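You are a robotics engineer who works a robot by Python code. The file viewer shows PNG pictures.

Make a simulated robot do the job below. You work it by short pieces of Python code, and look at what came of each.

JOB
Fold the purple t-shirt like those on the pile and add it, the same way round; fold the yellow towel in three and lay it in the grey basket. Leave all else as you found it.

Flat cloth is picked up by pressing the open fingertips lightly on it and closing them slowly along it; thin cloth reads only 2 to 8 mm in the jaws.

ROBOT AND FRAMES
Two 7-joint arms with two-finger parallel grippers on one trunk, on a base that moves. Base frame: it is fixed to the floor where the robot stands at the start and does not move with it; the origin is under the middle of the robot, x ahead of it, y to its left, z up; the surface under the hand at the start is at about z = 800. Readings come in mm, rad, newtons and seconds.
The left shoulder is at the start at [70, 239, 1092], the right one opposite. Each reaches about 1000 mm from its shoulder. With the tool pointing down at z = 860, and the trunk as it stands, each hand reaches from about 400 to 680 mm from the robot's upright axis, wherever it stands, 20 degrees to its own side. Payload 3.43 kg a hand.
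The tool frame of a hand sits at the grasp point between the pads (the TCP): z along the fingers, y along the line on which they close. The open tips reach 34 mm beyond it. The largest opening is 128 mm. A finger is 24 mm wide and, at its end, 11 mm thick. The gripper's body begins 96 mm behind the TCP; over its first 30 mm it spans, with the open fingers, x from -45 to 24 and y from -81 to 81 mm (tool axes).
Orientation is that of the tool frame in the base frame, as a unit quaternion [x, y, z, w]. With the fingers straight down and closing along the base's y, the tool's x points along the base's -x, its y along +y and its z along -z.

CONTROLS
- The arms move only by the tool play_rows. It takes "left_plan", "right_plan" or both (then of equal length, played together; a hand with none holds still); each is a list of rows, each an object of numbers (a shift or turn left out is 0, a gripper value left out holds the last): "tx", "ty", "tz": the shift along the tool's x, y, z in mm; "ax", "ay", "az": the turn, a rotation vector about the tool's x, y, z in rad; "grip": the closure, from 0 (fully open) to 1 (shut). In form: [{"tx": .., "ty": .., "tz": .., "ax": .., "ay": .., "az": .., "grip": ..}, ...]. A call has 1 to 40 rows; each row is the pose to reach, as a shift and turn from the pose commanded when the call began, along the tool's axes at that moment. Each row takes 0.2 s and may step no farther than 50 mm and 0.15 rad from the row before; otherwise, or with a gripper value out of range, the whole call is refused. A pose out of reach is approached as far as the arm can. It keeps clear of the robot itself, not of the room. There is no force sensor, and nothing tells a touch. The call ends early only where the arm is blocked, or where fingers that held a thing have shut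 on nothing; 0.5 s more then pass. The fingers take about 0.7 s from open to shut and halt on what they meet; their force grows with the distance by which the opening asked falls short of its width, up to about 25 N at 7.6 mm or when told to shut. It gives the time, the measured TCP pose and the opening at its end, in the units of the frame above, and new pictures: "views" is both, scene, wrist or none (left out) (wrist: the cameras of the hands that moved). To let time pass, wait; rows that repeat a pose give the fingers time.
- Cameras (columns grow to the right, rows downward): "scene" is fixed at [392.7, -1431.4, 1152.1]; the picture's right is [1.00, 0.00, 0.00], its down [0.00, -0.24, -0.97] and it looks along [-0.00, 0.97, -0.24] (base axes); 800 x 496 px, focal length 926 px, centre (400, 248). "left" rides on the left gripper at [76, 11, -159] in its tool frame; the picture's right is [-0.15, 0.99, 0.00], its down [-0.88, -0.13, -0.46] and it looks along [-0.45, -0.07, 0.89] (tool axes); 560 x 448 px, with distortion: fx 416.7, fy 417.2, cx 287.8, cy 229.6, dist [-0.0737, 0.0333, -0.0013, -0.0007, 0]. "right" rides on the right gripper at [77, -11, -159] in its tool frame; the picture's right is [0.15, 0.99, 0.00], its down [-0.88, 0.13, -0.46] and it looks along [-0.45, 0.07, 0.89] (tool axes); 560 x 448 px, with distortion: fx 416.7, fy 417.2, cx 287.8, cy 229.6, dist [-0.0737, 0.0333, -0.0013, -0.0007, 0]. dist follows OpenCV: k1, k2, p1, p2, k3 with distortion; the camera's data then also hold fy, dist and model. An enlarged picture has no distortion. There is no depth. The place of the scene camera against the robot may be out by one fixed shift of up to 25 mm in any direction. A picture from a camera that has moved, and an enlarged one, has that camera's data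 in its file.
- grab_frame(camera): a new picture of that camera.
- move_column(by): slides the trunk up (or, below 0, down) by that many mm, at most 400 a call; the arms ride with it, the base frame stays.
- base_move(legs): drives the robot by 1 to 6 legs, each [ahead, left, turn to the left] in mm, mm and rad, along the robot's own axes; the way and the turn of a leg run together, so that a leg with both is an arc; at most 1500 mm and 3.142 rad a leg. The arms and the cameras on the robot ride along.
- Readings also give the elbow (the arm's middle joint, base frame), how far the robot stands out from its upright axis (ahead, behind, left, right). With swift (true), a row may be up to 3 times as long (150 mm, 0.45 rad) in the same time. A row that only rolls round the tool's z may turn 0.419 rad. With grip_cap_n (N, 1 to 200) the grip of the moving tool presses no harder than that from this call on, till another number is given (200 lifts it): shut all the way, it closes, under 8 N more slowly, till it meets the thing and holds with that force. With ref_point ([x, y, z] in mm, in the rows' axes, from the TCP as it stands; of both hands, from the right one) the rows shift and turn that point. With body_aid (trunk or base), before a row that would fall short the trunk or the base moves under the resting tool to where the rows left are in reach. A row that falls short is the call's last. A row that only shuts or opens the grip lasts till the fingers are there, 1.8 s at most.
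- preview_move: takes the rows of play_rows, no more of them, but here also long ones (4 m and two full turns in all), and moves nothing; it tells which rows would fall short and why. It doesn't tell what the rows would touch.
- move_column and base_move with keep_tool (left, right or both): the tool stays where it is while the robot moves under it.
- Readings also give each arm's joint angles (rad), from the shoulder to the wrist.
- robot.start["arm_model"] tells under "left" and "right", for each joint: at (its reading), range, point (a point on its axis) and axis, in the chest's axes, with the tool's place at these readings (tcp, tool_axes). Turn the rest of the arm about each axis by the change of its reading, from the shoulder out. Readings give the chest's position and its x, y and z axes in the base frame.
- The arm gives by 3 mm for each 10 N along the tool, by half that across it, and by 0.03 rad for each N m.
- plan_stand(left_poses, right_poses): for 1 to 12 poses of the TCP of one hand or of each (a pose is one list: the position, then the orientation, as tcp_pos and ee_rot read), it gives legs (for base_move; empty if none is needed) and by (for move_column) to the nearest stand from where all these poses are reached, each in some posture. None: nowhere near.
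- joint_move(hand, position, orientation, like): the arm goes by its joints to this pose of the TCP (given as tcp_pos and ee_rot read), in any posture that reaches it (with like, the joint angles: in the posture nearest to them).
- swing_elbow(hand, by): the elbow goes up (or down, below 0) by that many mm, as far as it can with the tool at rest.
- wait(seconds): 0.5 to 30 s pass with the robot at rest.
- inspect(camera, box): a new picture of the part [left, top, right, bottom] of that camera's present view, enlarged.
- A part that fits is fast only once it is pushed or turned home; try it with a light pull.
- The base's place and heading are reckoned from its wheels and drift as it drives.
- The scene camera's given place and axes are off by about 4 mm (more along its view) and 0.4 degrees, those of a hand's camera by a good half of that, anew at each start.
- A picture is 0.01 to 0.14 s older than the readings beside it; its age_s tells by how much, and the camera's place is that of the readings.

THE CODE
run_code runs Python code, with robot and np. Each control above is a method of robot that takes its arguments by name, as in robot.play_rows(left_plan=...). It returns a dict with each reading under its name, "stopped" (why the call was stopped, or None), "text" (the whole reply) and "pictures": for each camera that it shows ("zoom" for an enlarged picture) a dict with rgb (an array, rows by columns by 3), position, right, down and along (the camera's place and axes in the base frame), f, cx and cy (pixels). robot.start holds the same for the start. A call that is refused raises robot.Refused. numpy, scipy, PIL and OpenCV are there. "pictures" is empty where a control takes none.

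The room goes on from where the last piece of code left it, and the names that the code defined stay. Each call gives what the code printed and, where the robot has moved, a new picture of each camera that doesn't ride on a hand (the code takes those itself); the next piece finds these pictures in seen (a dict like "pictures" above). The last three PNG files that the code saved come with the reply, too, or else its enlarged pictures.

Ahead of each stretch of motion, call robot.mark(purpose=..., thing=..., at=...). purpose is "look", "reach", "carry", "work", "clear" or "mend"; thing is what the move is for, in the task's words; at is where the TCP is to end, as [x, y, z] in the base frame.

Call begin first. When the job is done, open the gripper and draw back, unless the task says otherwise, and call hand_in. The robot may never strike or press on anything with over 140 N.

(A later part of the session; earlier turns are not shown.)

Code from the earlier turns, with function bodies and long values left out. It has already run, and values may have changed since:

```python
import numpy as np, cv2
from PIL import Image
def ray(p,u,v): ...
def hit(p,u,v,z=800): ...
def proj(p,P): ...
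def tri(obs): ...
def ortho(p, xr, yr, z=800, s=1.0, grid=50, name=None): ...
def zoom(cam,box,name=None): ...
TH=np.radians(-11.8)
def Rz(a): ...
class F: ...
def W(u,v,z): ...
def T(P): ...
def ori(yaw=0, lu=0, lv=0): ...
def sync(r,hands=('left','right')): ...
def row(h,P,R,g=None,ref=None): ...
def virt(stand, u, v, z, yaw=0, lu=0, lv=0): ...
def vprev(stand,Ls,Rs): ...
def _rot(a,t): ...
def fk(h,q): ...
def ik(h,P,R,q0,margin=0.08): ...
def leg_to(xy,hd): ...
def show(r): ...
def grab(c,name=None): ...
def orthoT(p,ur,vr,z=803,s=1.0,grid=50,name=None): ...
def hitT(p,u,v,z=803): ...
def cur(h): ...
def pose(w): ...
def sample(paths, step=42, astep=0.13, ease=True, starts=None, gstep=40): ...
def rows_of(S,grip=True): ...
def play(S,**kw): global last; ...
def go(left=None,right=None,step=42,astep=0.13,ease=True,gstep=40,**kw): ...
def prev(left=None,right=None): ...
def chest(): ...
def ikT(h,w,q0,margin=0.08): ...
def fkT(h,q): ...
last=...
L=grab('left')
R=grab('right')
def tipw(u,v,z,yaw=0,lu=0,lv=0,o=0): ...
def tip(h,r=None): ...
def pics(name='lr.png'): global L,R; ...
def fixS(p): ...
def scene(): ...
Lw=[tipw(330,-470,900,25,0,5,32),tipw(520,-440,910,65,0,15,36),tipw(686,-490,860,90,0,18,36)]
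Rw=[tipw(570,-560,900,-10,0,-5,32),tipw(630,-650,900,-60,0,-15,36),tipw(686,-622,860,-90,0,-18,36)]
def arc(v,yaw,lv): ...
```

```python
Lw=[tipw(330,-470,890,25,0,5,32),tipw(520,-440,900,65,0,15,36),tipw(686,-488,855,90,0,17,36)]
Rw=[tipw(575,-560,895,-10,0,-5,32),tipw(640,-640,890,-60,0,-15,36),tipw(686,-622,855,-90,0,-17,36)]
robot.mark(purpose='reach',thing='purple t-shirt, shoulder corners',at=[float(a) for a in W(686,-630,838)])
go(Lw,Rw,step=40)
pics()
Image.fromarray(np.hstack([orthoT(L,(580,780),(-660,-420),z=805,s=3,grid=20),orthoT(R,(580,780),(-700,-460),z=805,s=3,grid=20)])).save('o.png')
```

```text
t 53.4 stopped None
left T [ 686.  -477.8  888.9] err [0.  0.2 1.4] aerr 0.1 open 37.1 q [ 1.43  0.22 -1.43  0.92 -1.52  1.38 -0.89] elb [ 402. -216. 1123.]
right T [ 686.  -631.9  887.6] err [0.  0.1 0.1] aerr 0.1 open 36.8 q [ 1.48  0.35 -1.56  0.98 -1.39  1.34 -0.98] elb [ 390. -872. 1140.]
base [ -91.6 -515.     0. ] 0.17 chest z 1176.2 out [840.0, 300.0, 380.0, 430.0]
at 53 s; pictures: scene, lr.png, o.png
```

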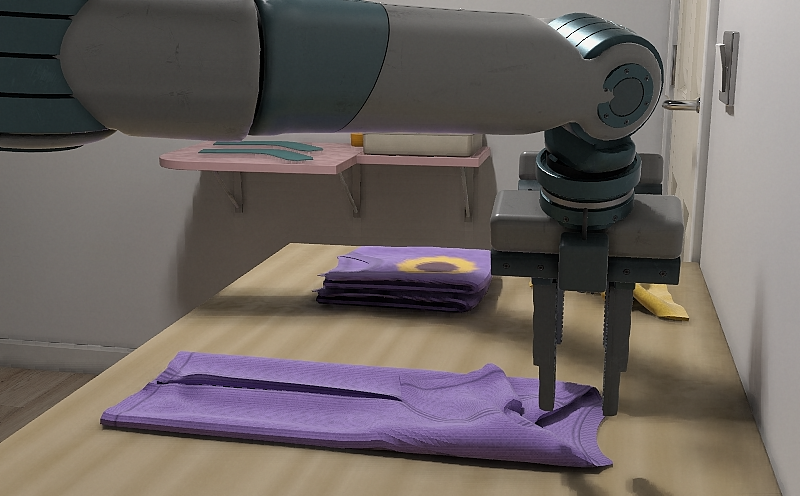

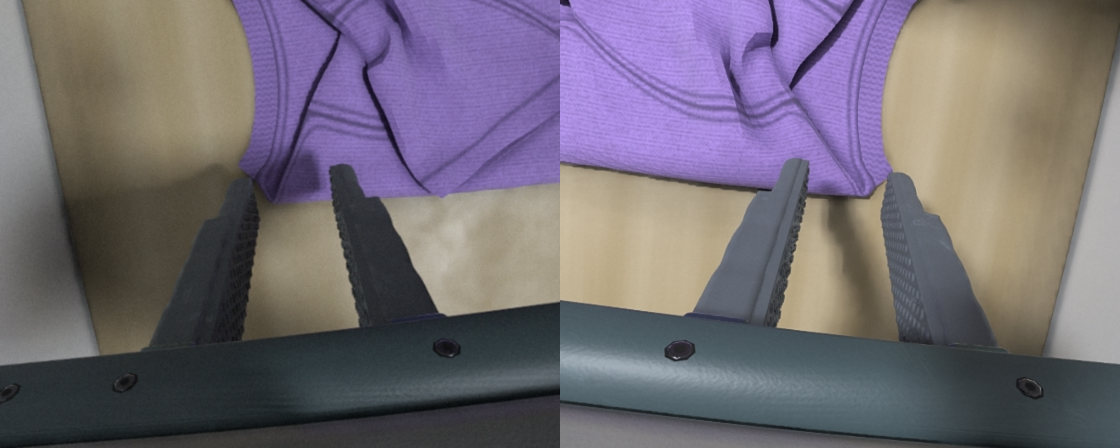

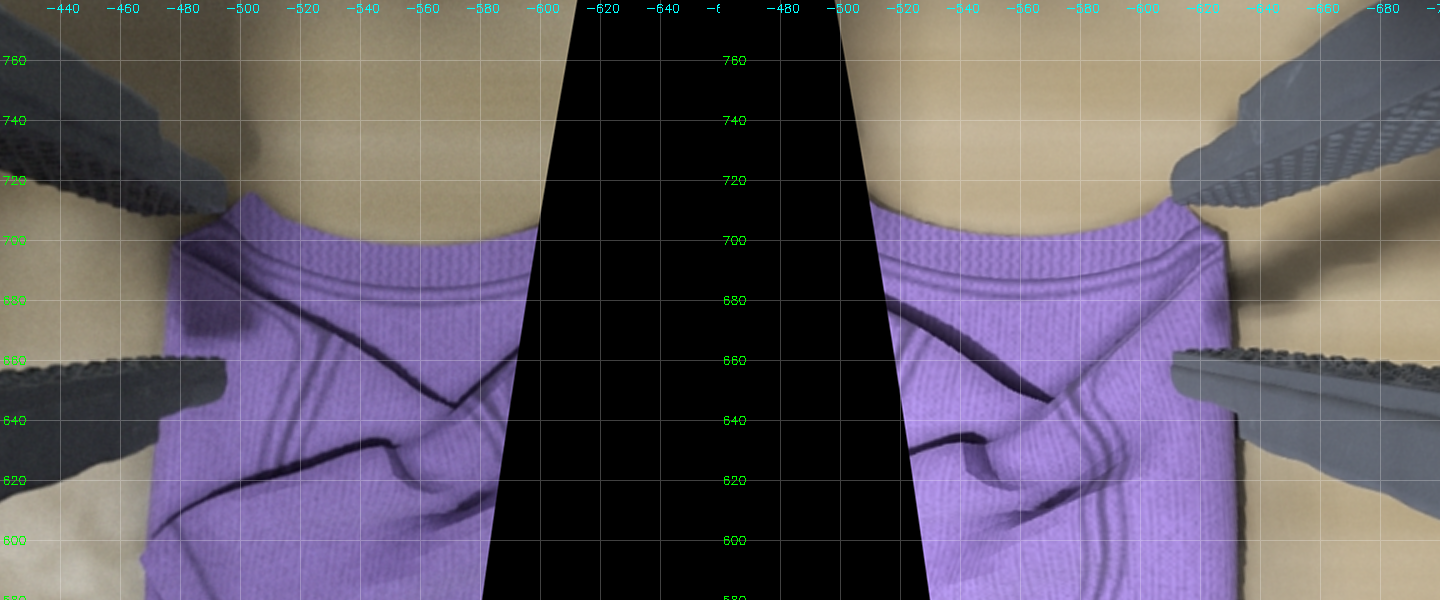

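```python
Lw=[tipw(689,-492,825,90,4,17,40),tipw(689,-492,803,90,5,17,40)]
Rw=[tipw(691,-615,825,-90,4,-17,40),tipw(691,-615,804.2,-90,5,-17,40)]
t=prev(Lw,Rw)
if 'every row' in t:
    go(Lw,Rw,step=12)
    print(tip('left'),tip('right'))
    pics('lr0.png')
    z=zoom('scene',[500,380,660,480],'z1.png')
```

```text
PREVIEW: every row is in reach
t 55.1 stopped None
left T [ 692.1 -481.1  838.2] err [0.2 0.9 2.8] aerr 0.2 open 40.2 q [ 1.38  0.09 -1.43  0.63 -1.48  1.41 -1.07] elb [ 402. -267. 1100.]
right T [ 694.  -624.8  838.9] err [0.1 0.2 2.3] aerr 0.2 open 39.5 q [ 1.42  0.22 -1.55  0.7  -1.35  1.39 -1.14] elb [ 399. -818. 1112.]
base [ -91.6 -515.     0. ] 0.17 chest z 1176.3 out [860.0, 300.0, 320.0, 370.0]
[ 689.3 -491.1  805.8] [ 691.1 -614.9  806.5]
at 55 s; pictures: scene, lr0.png, z1.png
```

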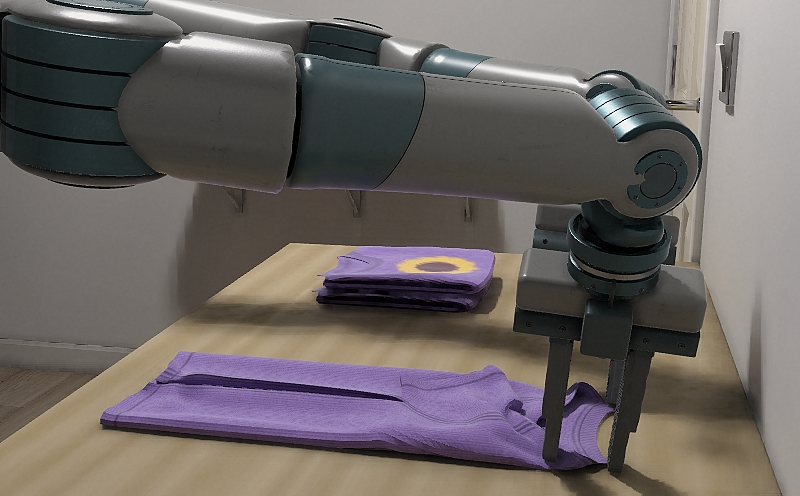

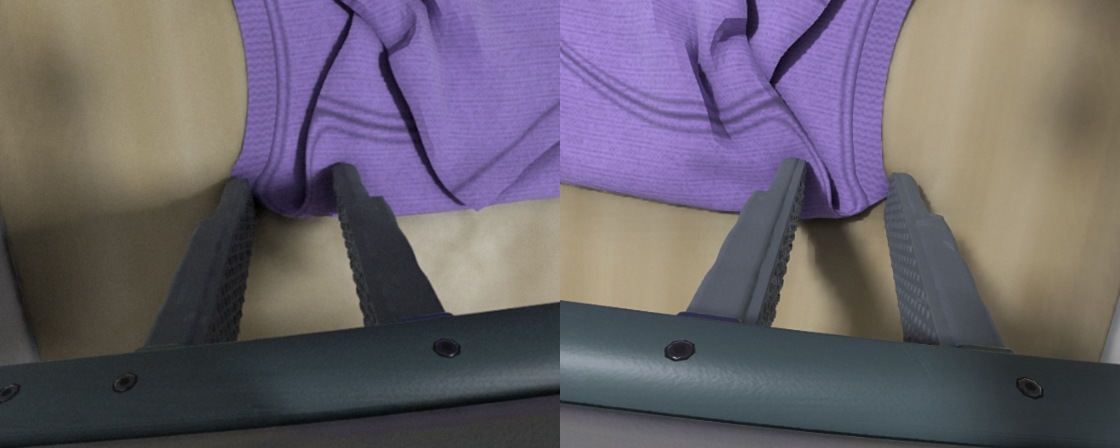

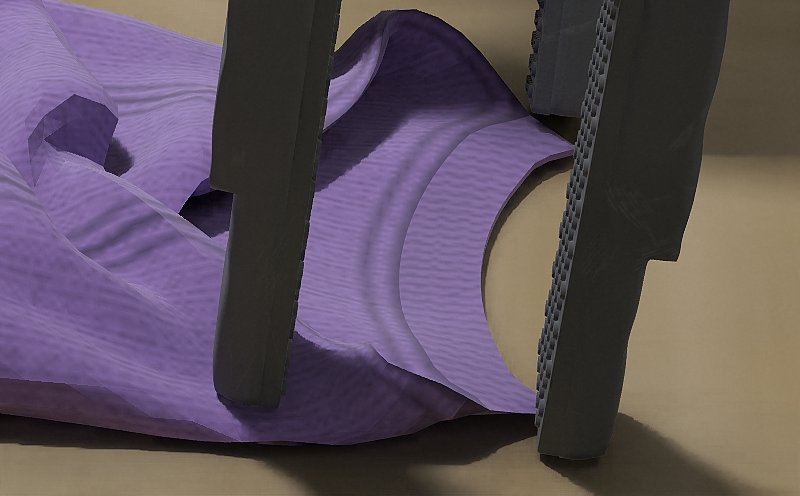

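```python
show(last); print(cur('left').round(1),cur('right').round(1))
pics()
```

```text
t 55.1 stopped None
left T [ 692.1 -481.1  838.2] err [0.2 0.9 2.8] aerr 0.2 open 40.2 q [ 1.38  0.09 -1.43  0.63 -1.48  1.41 -1.07] elb [ 402. -267. 1100.]
right T [ 694.  -624.8  838.9] err [0.1 0.2 2.3] aerr 0.2 open 39.5 q [ 1.42  0.22 -1.55  0.7  -1.35  1.39 -1.14] elb [ 399. -818. 1112.]
base [ -91.6 -515.     0. ] 0.17 chest z 1176.3 out [860.0, 300.0, 320.0, 370.0]
[ 691.9 -482.1  835.4   90.     5.    17.    40. ] [ 693.9 -624.9  836.6  -90.     5.   -17.    40. ]
at 55 s; pictures: lr.png
```

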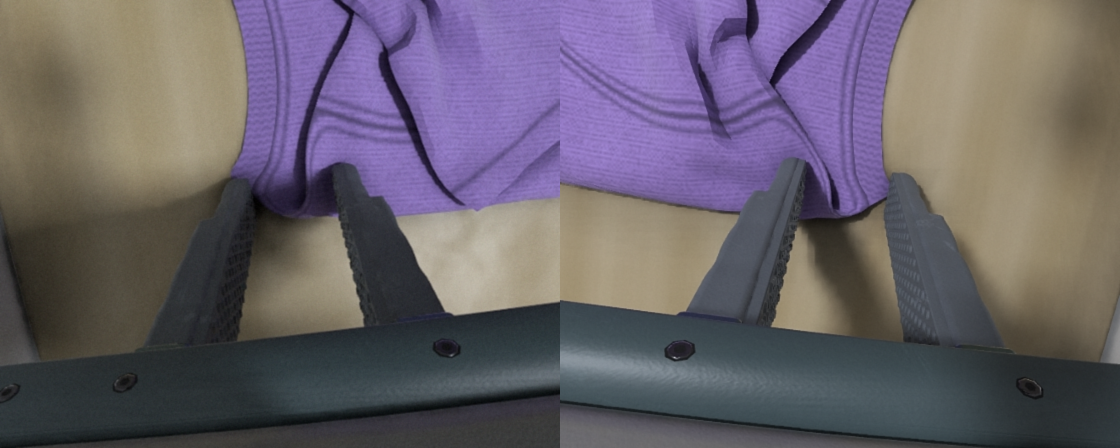

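```python
go([tipw(674,-492,803,90,5,17,0)],[tipw(676,-615,804.2,-90,5,-17,0)],gstep=6,ease=False)
print(tip('left'),tip('right'))
pics()
z=zoom('scene',[500,380,660,480],'z1.png')
```

```text
t 57.2 stopped None
left T [ 676.8 -481.7  838.3] err [-0.1  0.4  2.9] aerr 0.2 open 5.9 q [ 1.37  0.15 -1.44  0.78 -1.49  1.4  -0.98] elb [ 400. -243. 1096.]
right T [ 679.5 -624.5  839.8] err [0.5 0.5 3.2] aerr 0.3 open 4.9 q [ 1.42  0.28 -1.56  0.83 -1.36  1.37 -1.06] elb [ 394. -842. 1112.]
base [ -91.5 -515.     0. ] 0.17 chest z 1176.2 out [850.0, 300.0, 350.0, 400.0]
[ 673.9 -491.7  805.9] [ 676.6 -614.4  807.5]
at 57 s; pictures: scene, lr.png, z1.png
```

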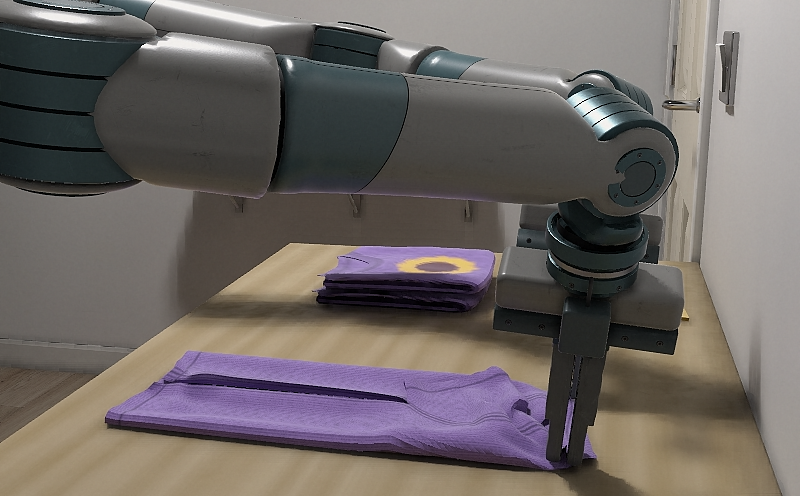

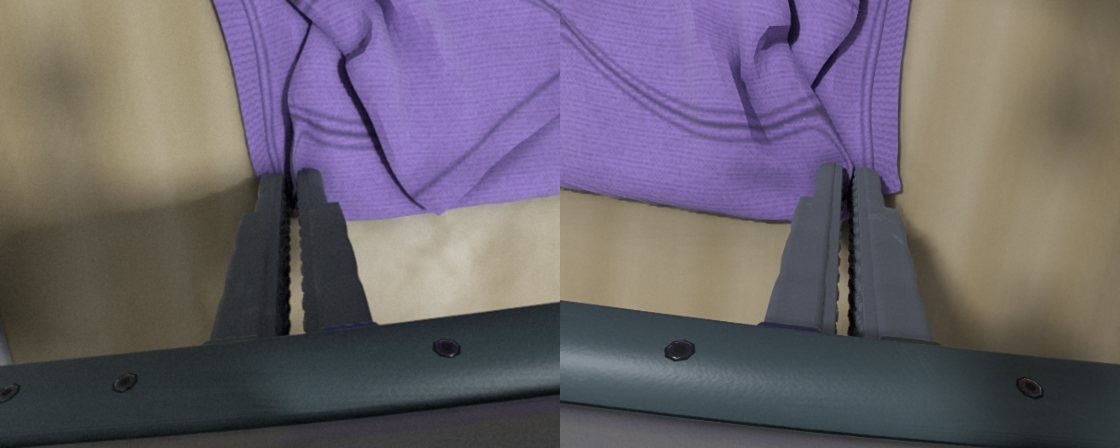

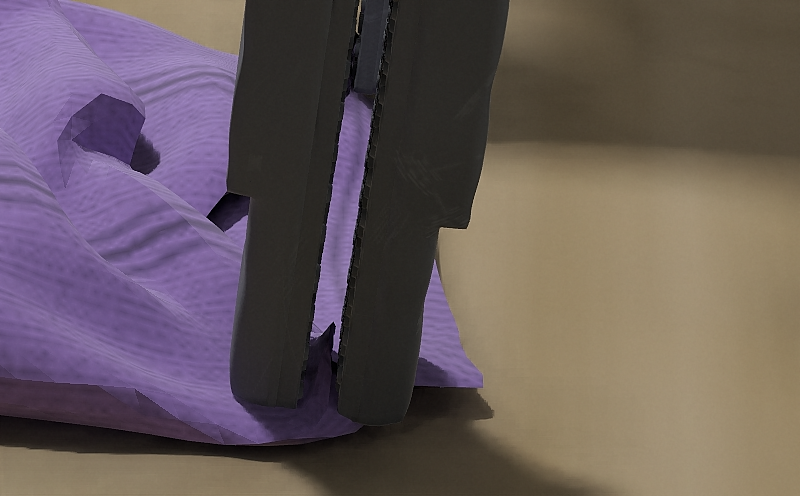

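```python
def arc(v0,v1,yaw,lv,u0):
    out=[]
    for f,(u,z,lu) in zip((0,0.15,0.5,0.8,0.95,1),[(u0-14,850,3),(u0-68,920,0),(492,972,-4),(385,935,-8),(332,878,-8),(310,830,-8)]):
        out.append(tipw(u,v0+(v1-v0)*f,z,yaw,lu,lv,0))
    return out
Lw=arc(-492,-481,90,17,674); Rw=arc(-615,-607,-90,-17,676)
t=prev(Lw,Rw)
if 'every row' in t:
    robot.mark(purpose='work',thing='purple t-shirt, fold it in half',at=[float(a) for a in W(*Rw[-1][:3])])
    go(Lw,Rw,step=32)
    print(tip('left'),tip('right'))
    pics()
    S=scene()
    z=zoom('scene',[80,310,420,470],'z1.png')
    Image.fromarray(np.hstack([orthoT(L,(230,550),(-680,-420),z=815,s=2,grid=20),orthoT(R,(230,550),(-680,-420),z=815,s=2,grid=20),orthoT(S,(230,550),(-680,-420),z=808,s=2,grid=20)])).save('o.png')
```

```text
PREVIEW: every row is in reach
t 62.1 stopped None
left T [ 304.4 -470.6  863.5] err [-1.   0.5  1.3] aerr 0.2 open 5.6 q [ 1.32  0.57 -1.62  2.47 -2.08  1.39  0.34] elb [ 346.  -73. 1081.]
right T [ 305.4 -617.2  862.1] err [ 0.  -0.3 -0.1] aerr 0.3 open 2.1 q [ 1.41  0.74 -1.73  2.51 -2.07  1.25  0.25] elb [  309. -1021.  1117.]
base [ -91.6 -515.     0. ] 0.17 chest z 1176.6 out [520.0, 300.0, 510.0, 580.0]
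[ 309.1 -480.5  831.3] [ 310.  -607.1  830. ]
at 64 s; pictures: scene, lr.png, z1.png, o.png
```

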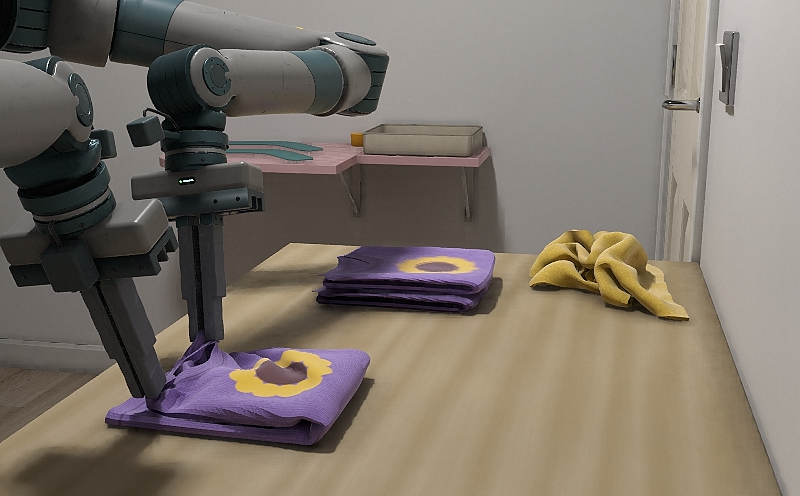

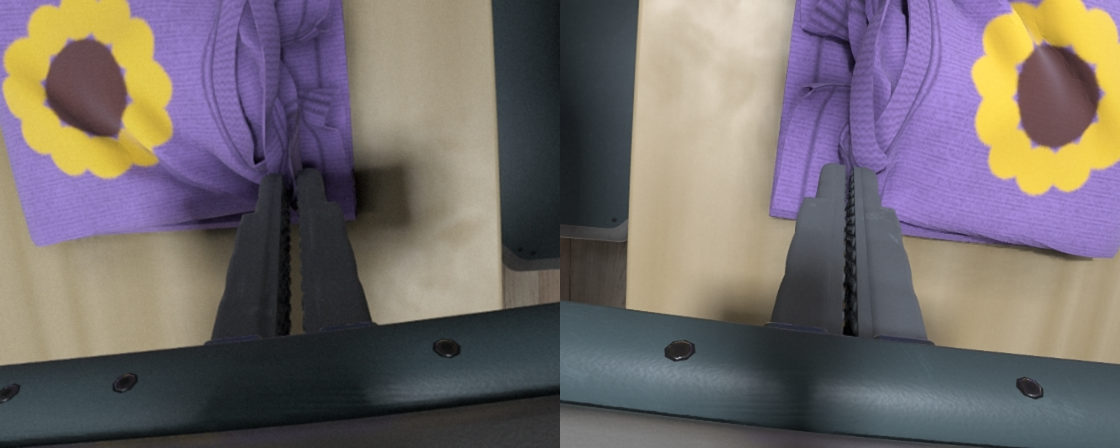

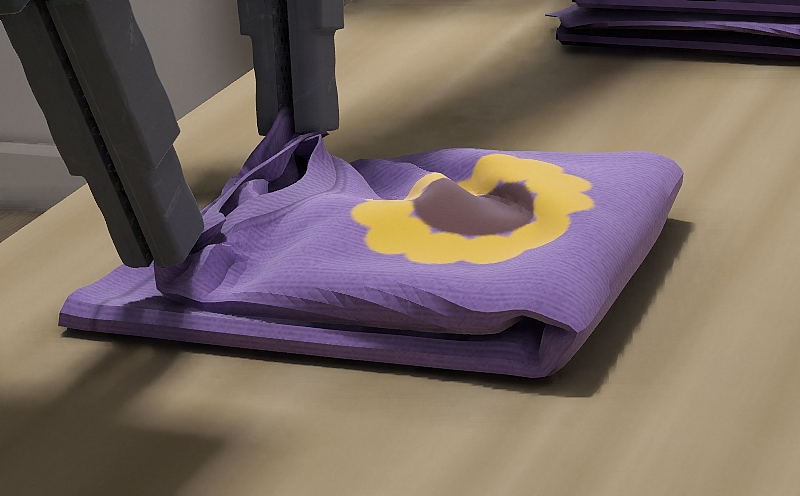

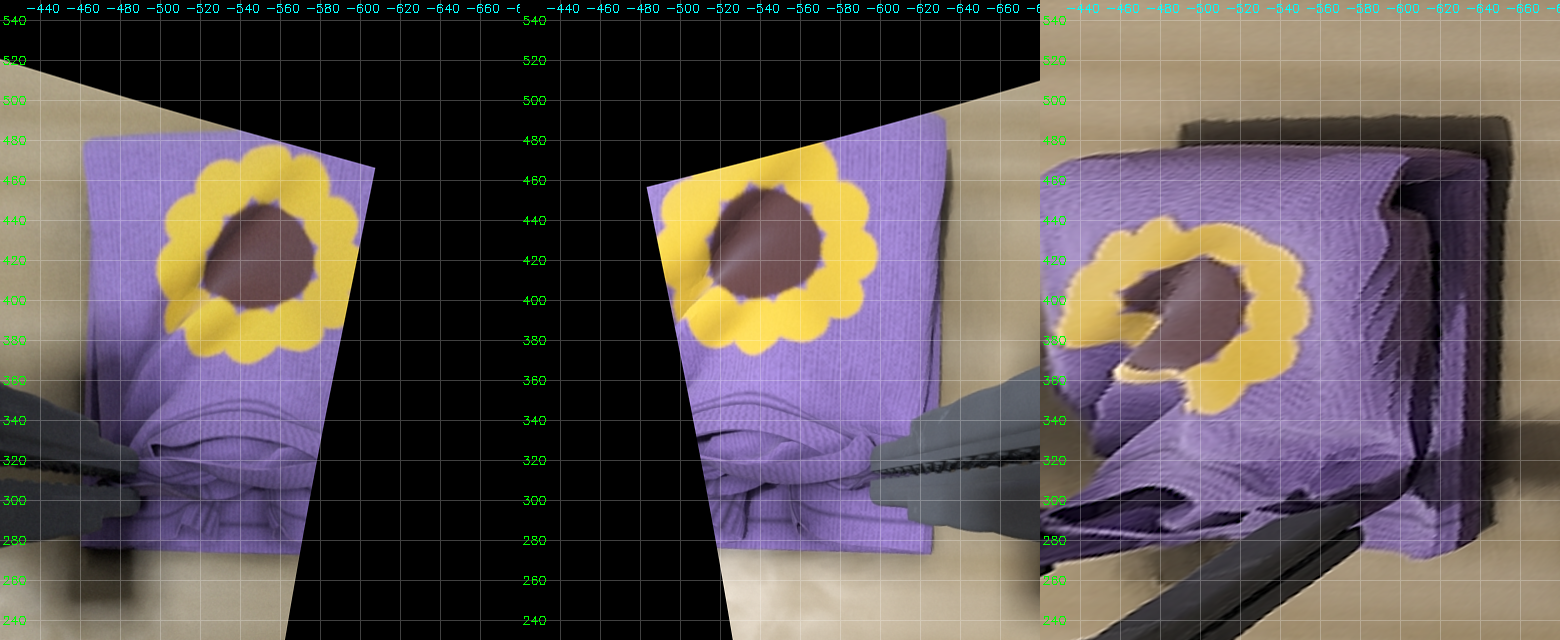

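```python
def rel(v,yaw,lv,dz):
    return [tipw(304,v,826+dz,yaw,-3,lv,8),tipw(294,v,824+dz,yaw,3,lv,24),tipw(272,v,823+dz,yaw,9,lv,28),tipw(246,v,823+dz,yaw,14,lv,28)]
Lw=rel(-483,90,17,-1.3); Rw=rel(-605,-90,-17,0)
t=prev(Lw,Rw)
if 'every row' in t:
    go(Lw,Rw,step=12,gstep=10)
    print(tip('left'),tip('right'))
    pics()
    z=zoom('scene',[60,310,400,470],'z1.png')
    Image.fromarray(np.hstack([orthoT(L,(220,520),(-680,-420),z=818,s=2.4,grid=20),orthoT(R,(220,520),(-680,-420),z=818,s=2.4,grid=20)])).save('o.png')
```

```text
PREVIEW: every row is in reach
t 67.5 stopped None
left T [ 254.  -472.6  853.8] err [-0.1  0.5  0.6] aerr 0.2 open 27.6 q [ 1.28  0.58 -1.59  2.35 -1.69  1.28  0.17] elb [ 340.  -68. 1069.]
right T [ 254.2 -614.5  854.8] err [0.1 0.3 0.3] aerr 0.0 open 28.3 q [ 1.41  0.74 -1.73  2.39 -1.63  1.16  0.05] elb [  312. -1018.  1116.]
base [ -91.5 -515.     0. ] 0.17 chest z 1176.5 out [510.0, 300.0, 510.0, 580.0]
[ 246.  -482.5  822.3] [ 246.2 -604.7  823.3]
at 67 s; pictures: scene, lr.png, z1.png, o.png
```

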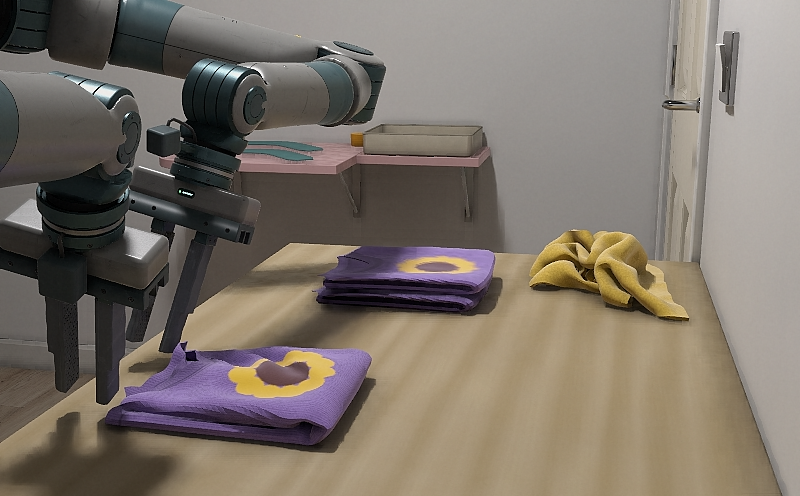

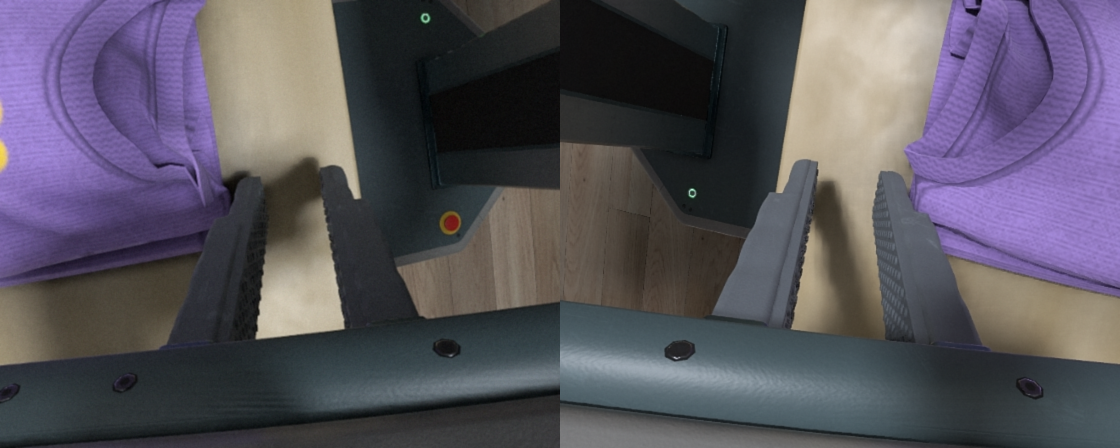

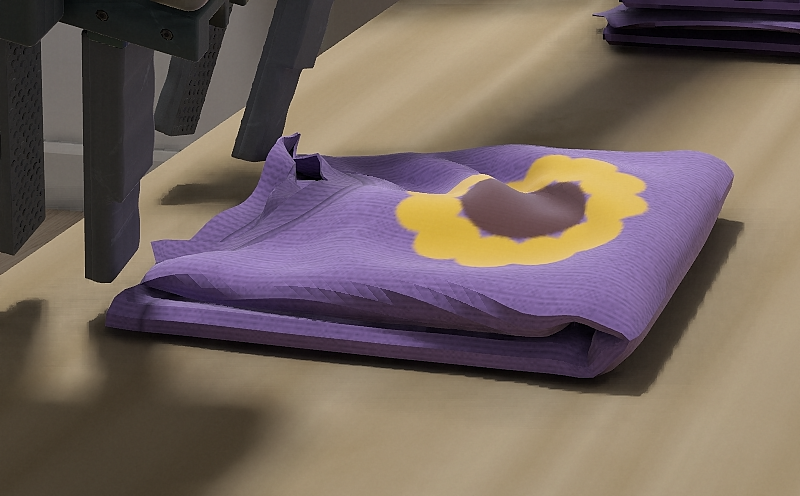

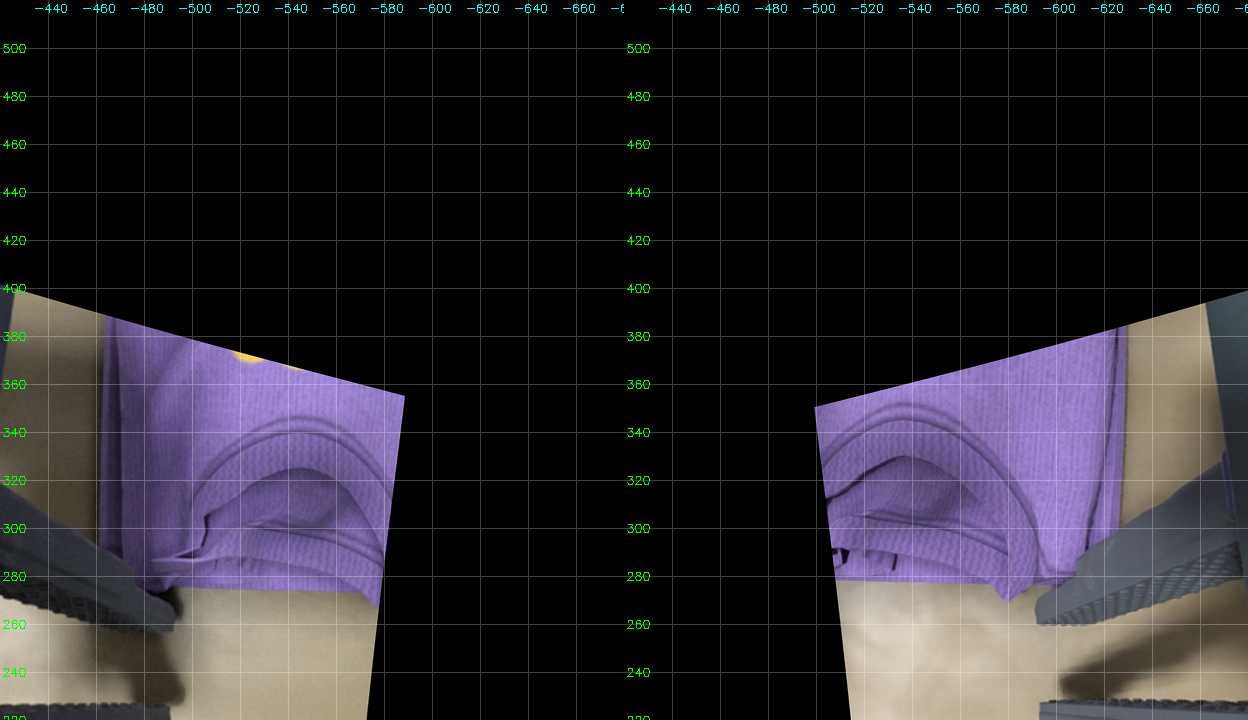

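```python
robot.mark(purpose='reach',thing='purple t-shirt, fold end',at=[float(a) for a in W(468,-482,845)])
go([tipw(270,-482,870,90,12,17,40),tipw(440,-482,930,90,5,17,56)],[tipw(270,-606,870,-90,12,-17,40),tipw(440,-610,930,-90,5,-17,56)],step=40)
pics('lr0.png'); La,Ra=L,R
Image.fromarray(np.hstack([orthoT(L,(240,540),(-680,-420),z=818,s=2.4,grid=20),orthoT(R,(240,540),(-680,-420),z=818,s=2.4,grid=20)])).save('o.png')
last=robot.base_move(legs=[leg_to(W(-91,-375,0),TH)]); sync(last); show(last)
pics()
```

```text
t 69.4 stopped None
left T [ 442.2 -471.1  963.4] err [-0.7  0.9  1. ] aerr 0.2 open 54.9 q [ 1.51  0.55 -1.46  1.93 -1.45  1.39 -0.2 ] elb [ 362.  -79. 1159.]
right T [ 443.2 -620.1  962.6] err [ 0.2 -0.1  0.2] aerr 0.4 open 56.3 q [ 1.62  0.69 -1.59  1.96 -1.36  1.31 -0.33] elb [  330. -1001.  1192.]
base [ -91.6 -515.     0. ] 0.17 chest z 1176.6 out [610.0, 300.0, 510.0, 550.0]
t 71.2 stopped None
left T [ 443.8 -333.7  963.1] err [0. 0. 0.] aerr 0.0 open 54.9 q [ 1.51  0.55 -1.46  1.94 -1.45  1.39 -0.2 ] elb [ 365.   58. 1159.]
right T [ 444.2 -482.6  962.6] err [0. 0. 0.] aerr 0.0 open 56.3 q [ 1.62  0.69 -1.59  1.96 -1.36  1.31 -0.32] elb [ 329. -863. 1192.]
base [ -90.1 -376.7    0. ] -0.29 chest z 1176.6 out [610.0, 300.0, 510.0, 550.0]
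at 71 s; pictures: scene, lr0.png, o.png, lr.png
```

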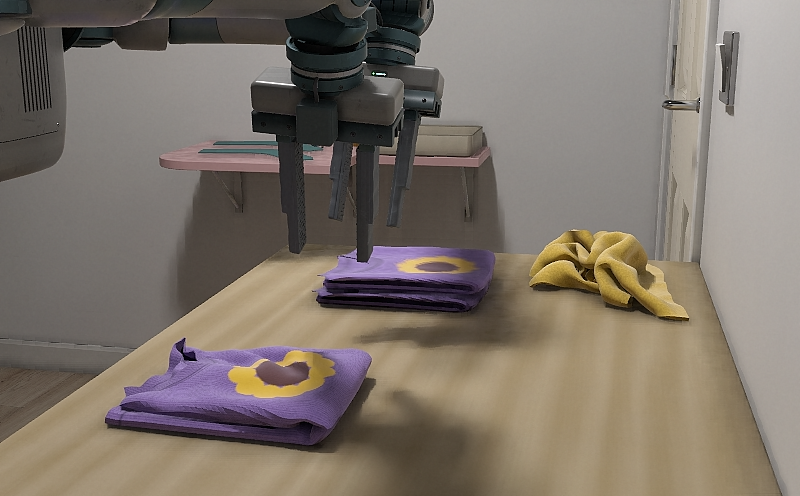

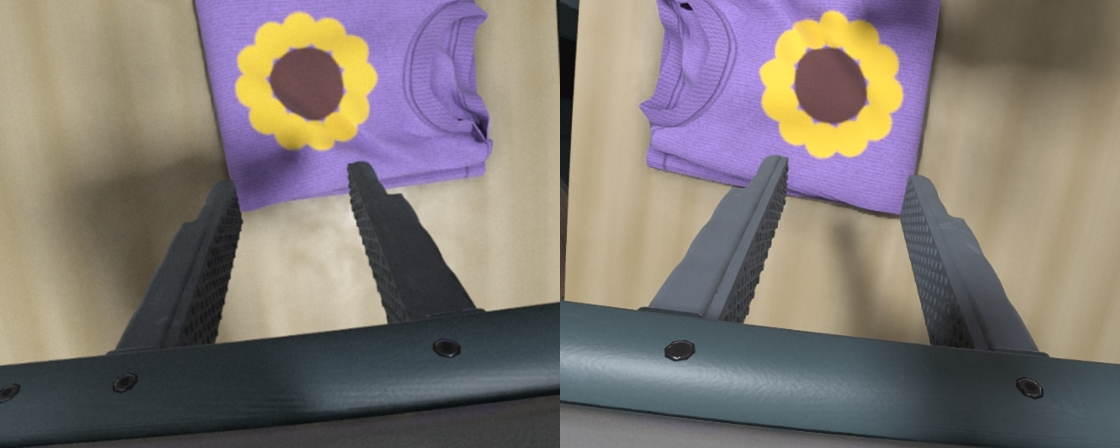

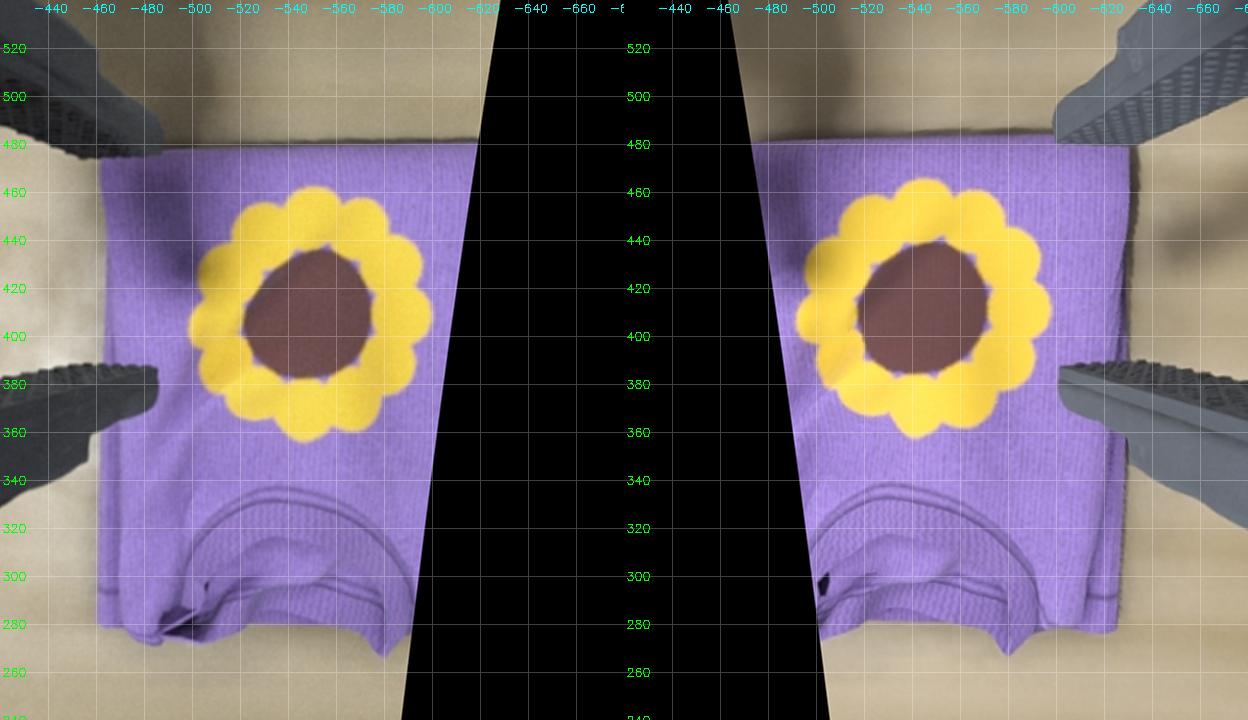

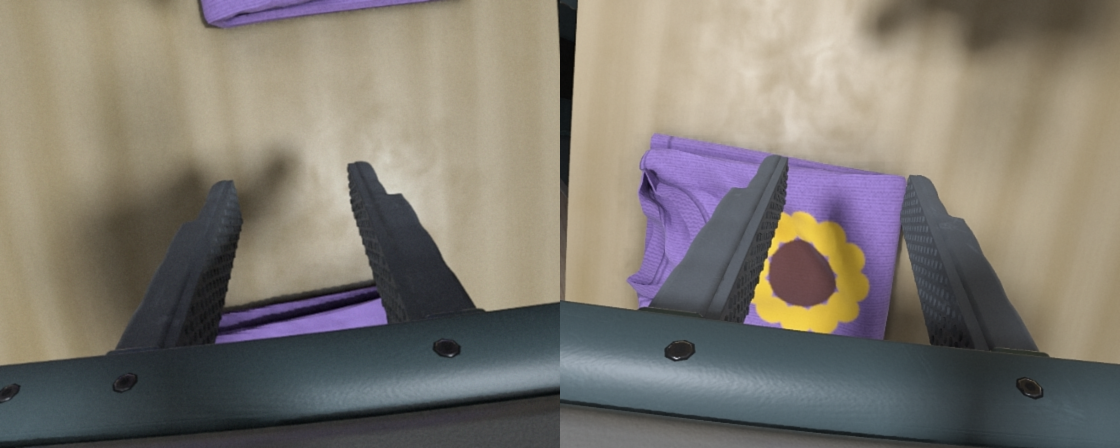

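```python
Image.fromarray(np.hstack([orthoT(R,(240,540),(-680,-420),z=818,s=2.4,grid=20),orthoT(L,(320,620),(-480,-200),z=812,s=2.4,grid=20)])).save('o.png')
def tr(v0,v1,yaw,lv,du):
    return [tipw(463,v0,850,yaw,10,lv,56),tipw(463,v0,806,yaw,10,lv,56),tipw(445,v0,806,yaw,20,lv,0),tipw(380,v0,920,yaw,15,lv,0),tipw(350,v0,1060,yaw,5,lv,0),
            tipw(345+du,v1,1060,yaw,5,lv,0),tipw(450+du,v1,990,yaw,10,lv,0),tipw(525+du,v1,845,yaw,20,lv,0)]
prev(tr(-484,-85,90,17,0),tr(-608,-209,-90,-17,4))
z=zoom('scene',[290,215,530,335],'z1.png')
```

```text
PREVIEW: every row is in reach
at 71 s; pictures: scene, o.png, z1.png
```

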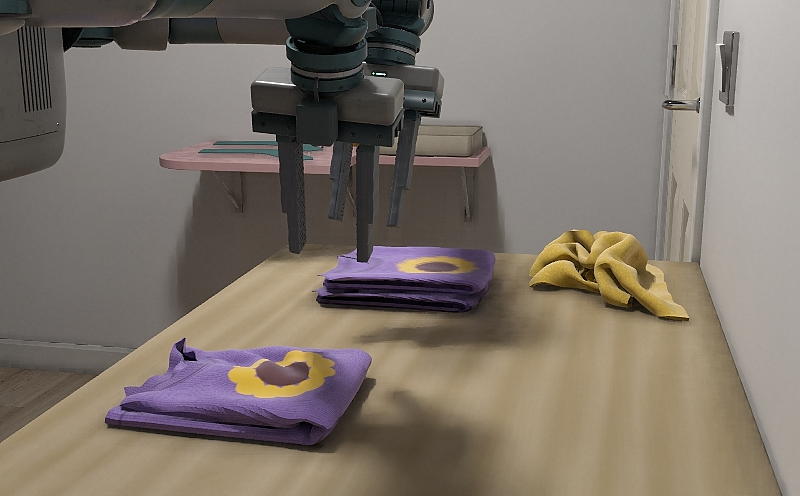

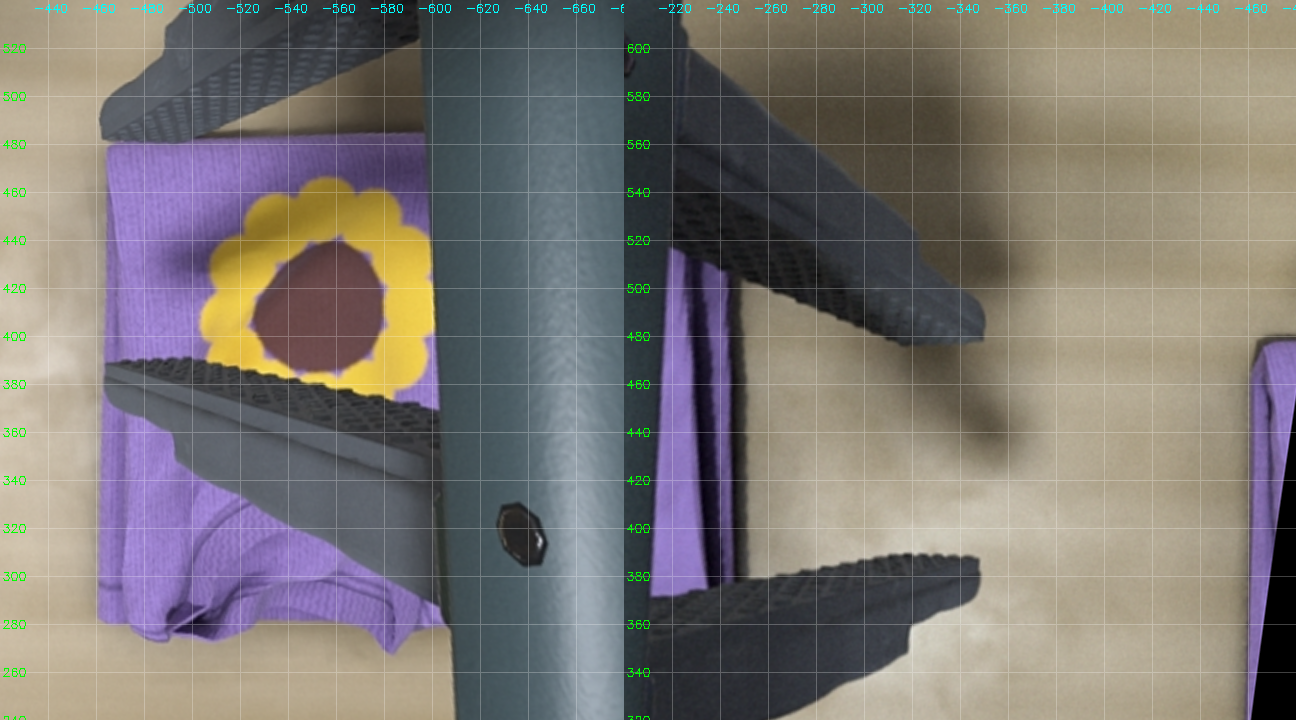

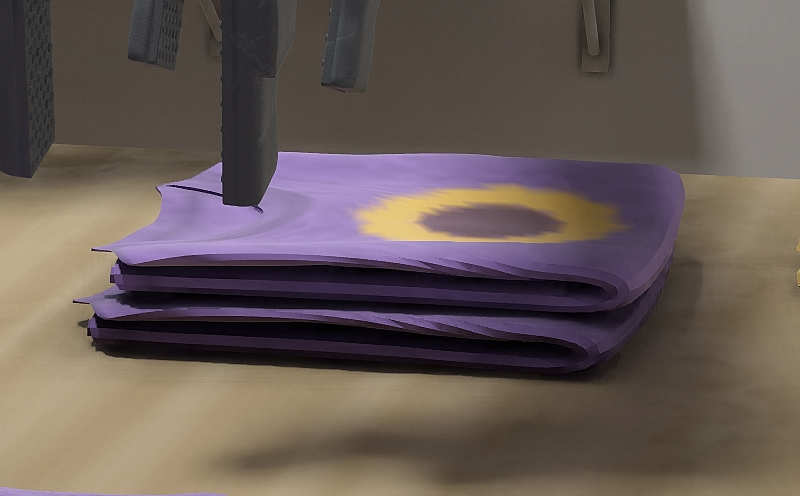

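```python
Lw=[tipw(455,-455,905,90,9,17,46),tipw(460,-486,845,90,11,17,44),tipw(460,-486,808,90,11,17,44)]
Rw=[tipw(459,-585,905,-90,9,-17,46),tipw(466,-607,845,-90,11,-17,44),tipw(466,-607,808,-90,11,-17,44)]
S1=sample({'left':Lw[:2],'right':Rw[:2]},step=36)
S2=sample({'left':Lw[2:],'right':Rw[2:]},step=11,starts={'left':Lw[1],'right':Rw[1]})
play({h:np.vstack([S1[h],S2[h]]) for h in S1})
print(tip('left'),tip('right'))
pics()
z=zoom('scene',[230,360,400,470],'z1.png')
```

```text
t 73.9 stopped None
left T [ 466.7 -478.1  841.3] err [ 0.3 -1.9  1.4] aerr 0.3 open 41.6 q [ 1.35  0.19 -1.54  1.52 -1.53  1.3  -0.27] elb [ 399.  -89. 1082.]
right T [ 472.8 -618.4  841.7] err [ 0.5 -1.5  1.8] aerr 0.2 open 43.0 q [ 1.42  0.86 -1.65  1.74 -1.36  1.3  -0.77] elb [ 277. -921. 1129.]
base [ -90.  -376.8    0. ] -0.29 chest z 1176.4 out [670.0, 300.0, 350.0, 620.0]
[ 460.2 -487.8  809.4] [ 466.5 -608.4  809.8]
at 74 s; pictures: scene, lr.png, z1.png
```

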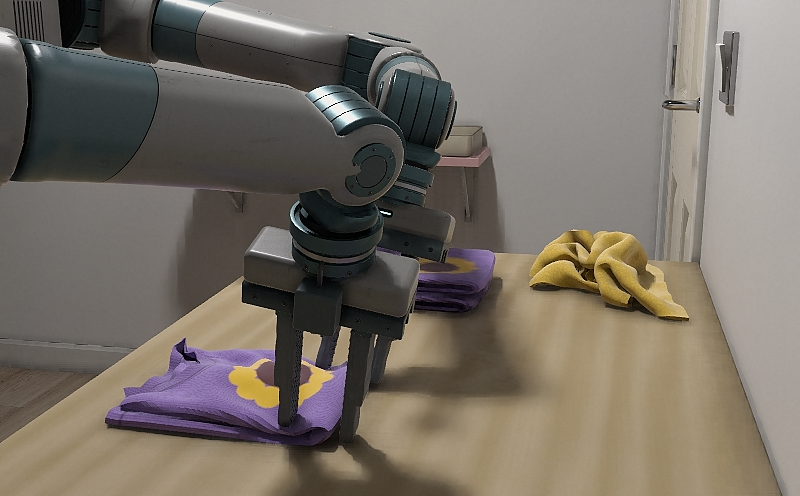

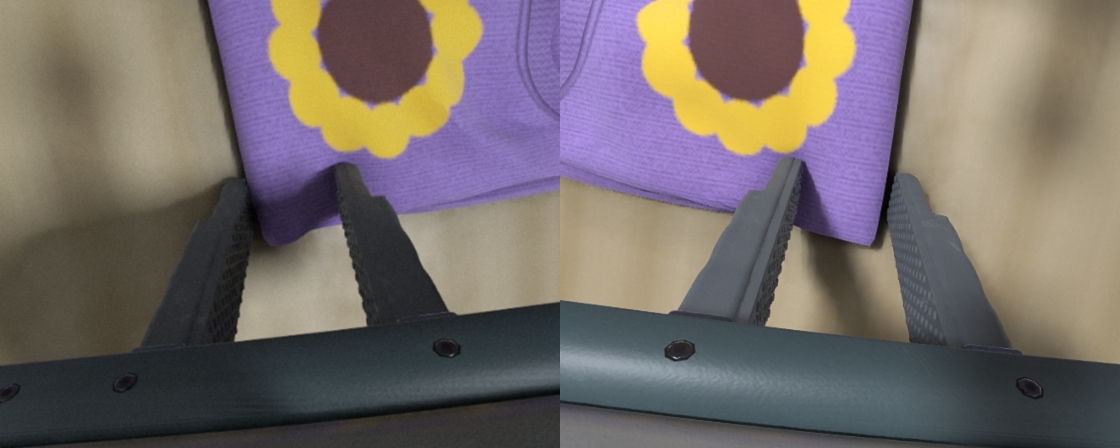

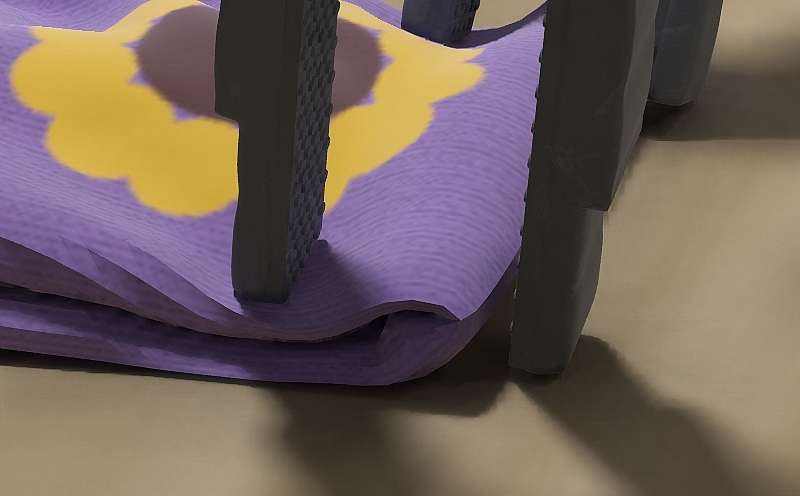

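```python
go([tipw(453,-486,808,90,14,17,26),tipw(447,-486,808,90,19,17,13),tipw(446,-486,808,90,20,17,0)],[tipw(459,-607,808,-90,14,-17,26),tipw(453,-607,808,-90,19,-17,13),tipw(452,-607,808,-90,20,-17,0)],gstep=6.5,ease=False)
print(tip('left'),tip('right'))
pics()
z=zoom('scene',[230,360,400,470],'z1.png')
```

```text
t 75.9 stopped None
left T [ 458.  -478.5  840.1] err [ 0.6 -2.3  1.6] aerr 0.2 open 8.0 q [ 1.32  0.17 -1.51  1.41 -1.39  1.38 -0.37] elb [ 397. -100. 1071.]
right T [ 465.2 -618.   841.5] err [ 1.8 -1.3  3. ] aerr 0.5 open 7.7 q [ 1.41  0.81 -1.65  1.62 -1.23  1.41 -0.83] elb [ 291. -906. 1123.]
base [ -90.  -376.8    0. ] -0.29 chest z 1176.3 out [700.0, 300.0, 350.0, 600.0]
[ 446.7 -488.3  809.6] [ 453.9 -608.   811. ]
at 76 s; pictures: scene, lr.png, z1.png
```

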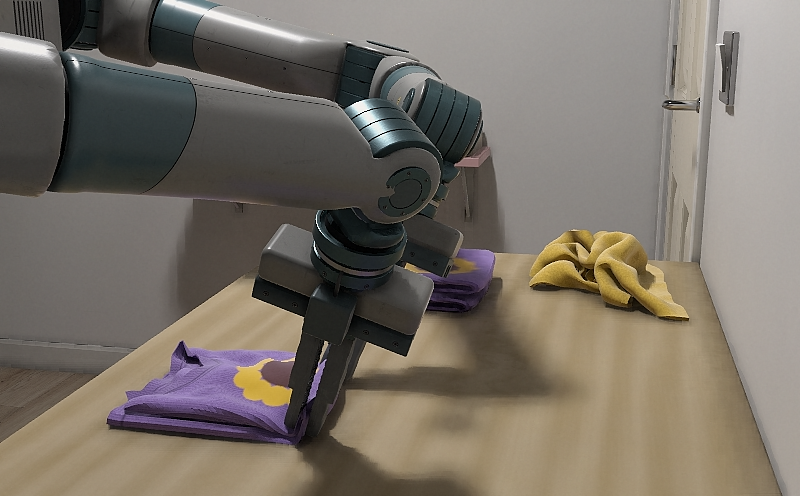

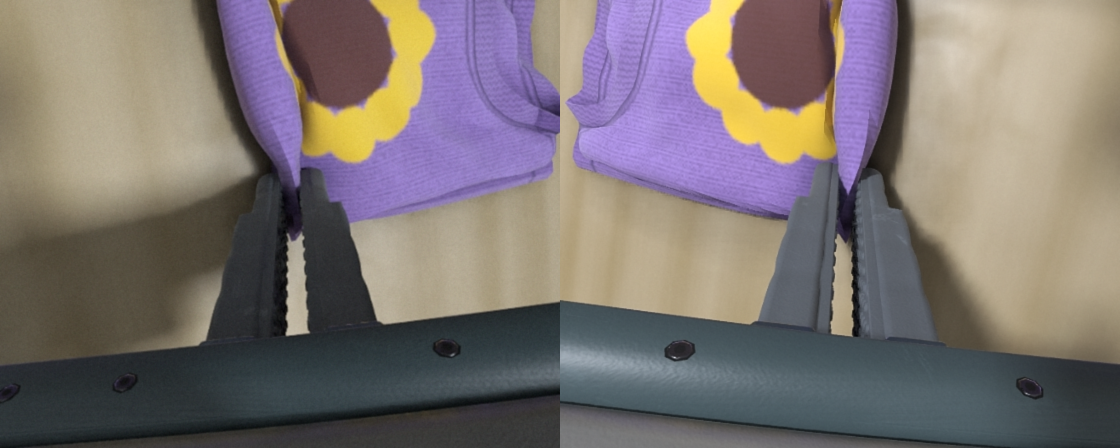

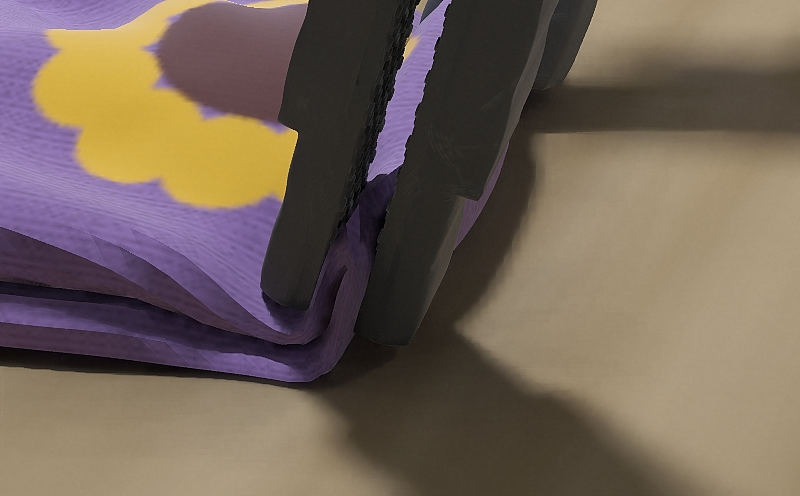

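```python
def tr(u0,v0,v1,yaw,lv):
    return [tipw(u0-18,v0,865,yaw,18,lv,0),tipw(u0-65,v0+4,965,yaw,12,lv,0),tipw(u0-90,v0+70,1045,yaw,6,lv,0),tipw(u0-92,v1-90,1055,yaw,5,lv,0),tipw(u0-92,v1,1050,yaw,5,lv,0)]
Lw=tr(446,-486,-99,90,17); Rw=tr(453,-607,-221,-90,-17)
t=prev(Lw,Rw)
if 'every row' in t:
    robot.mark(purpose='carry',thing='folded purple t-shirt onto the pile',at=[float(a) for a in W(540,-221,875)])
    go(Lw,Rw,step=28)
    print(tip('left'),tip('right'))
    pics()
    z=zoom('scene',[230,60,560,330],'z1.png')
```

```text
PREVIEW: every row is in reach
t 81.9 stopped None
left T [ 357.   -89.4 1082.5] err [ 0.1 -0.3  0.1] aerr 0.1 open 7.3 q [ 1.6   1.14 -1.2   2.15 -1.12  1.67 -0.46] elb [ 191.  238. 1197.]
right T [ 363.6 -231.2 1082.1] err [-0.3 -0.3 -0.3] aerr 0.2 open 7.3 q [ 1.85  0.13 -1.52  1.82 -1.24  1.28  0.12] elb [ 391. -640. 1297.]
base [ -90.  -376.8    0. ] -0.29 chest z 1177.8 out [560.0, 300.0, 700.0, 320.0]
[ 354.1  -99.2 1050.1] [ 360.6 -221.4 1049.7]
at 83 s; pictures: scene, lr.png, z1.png
```

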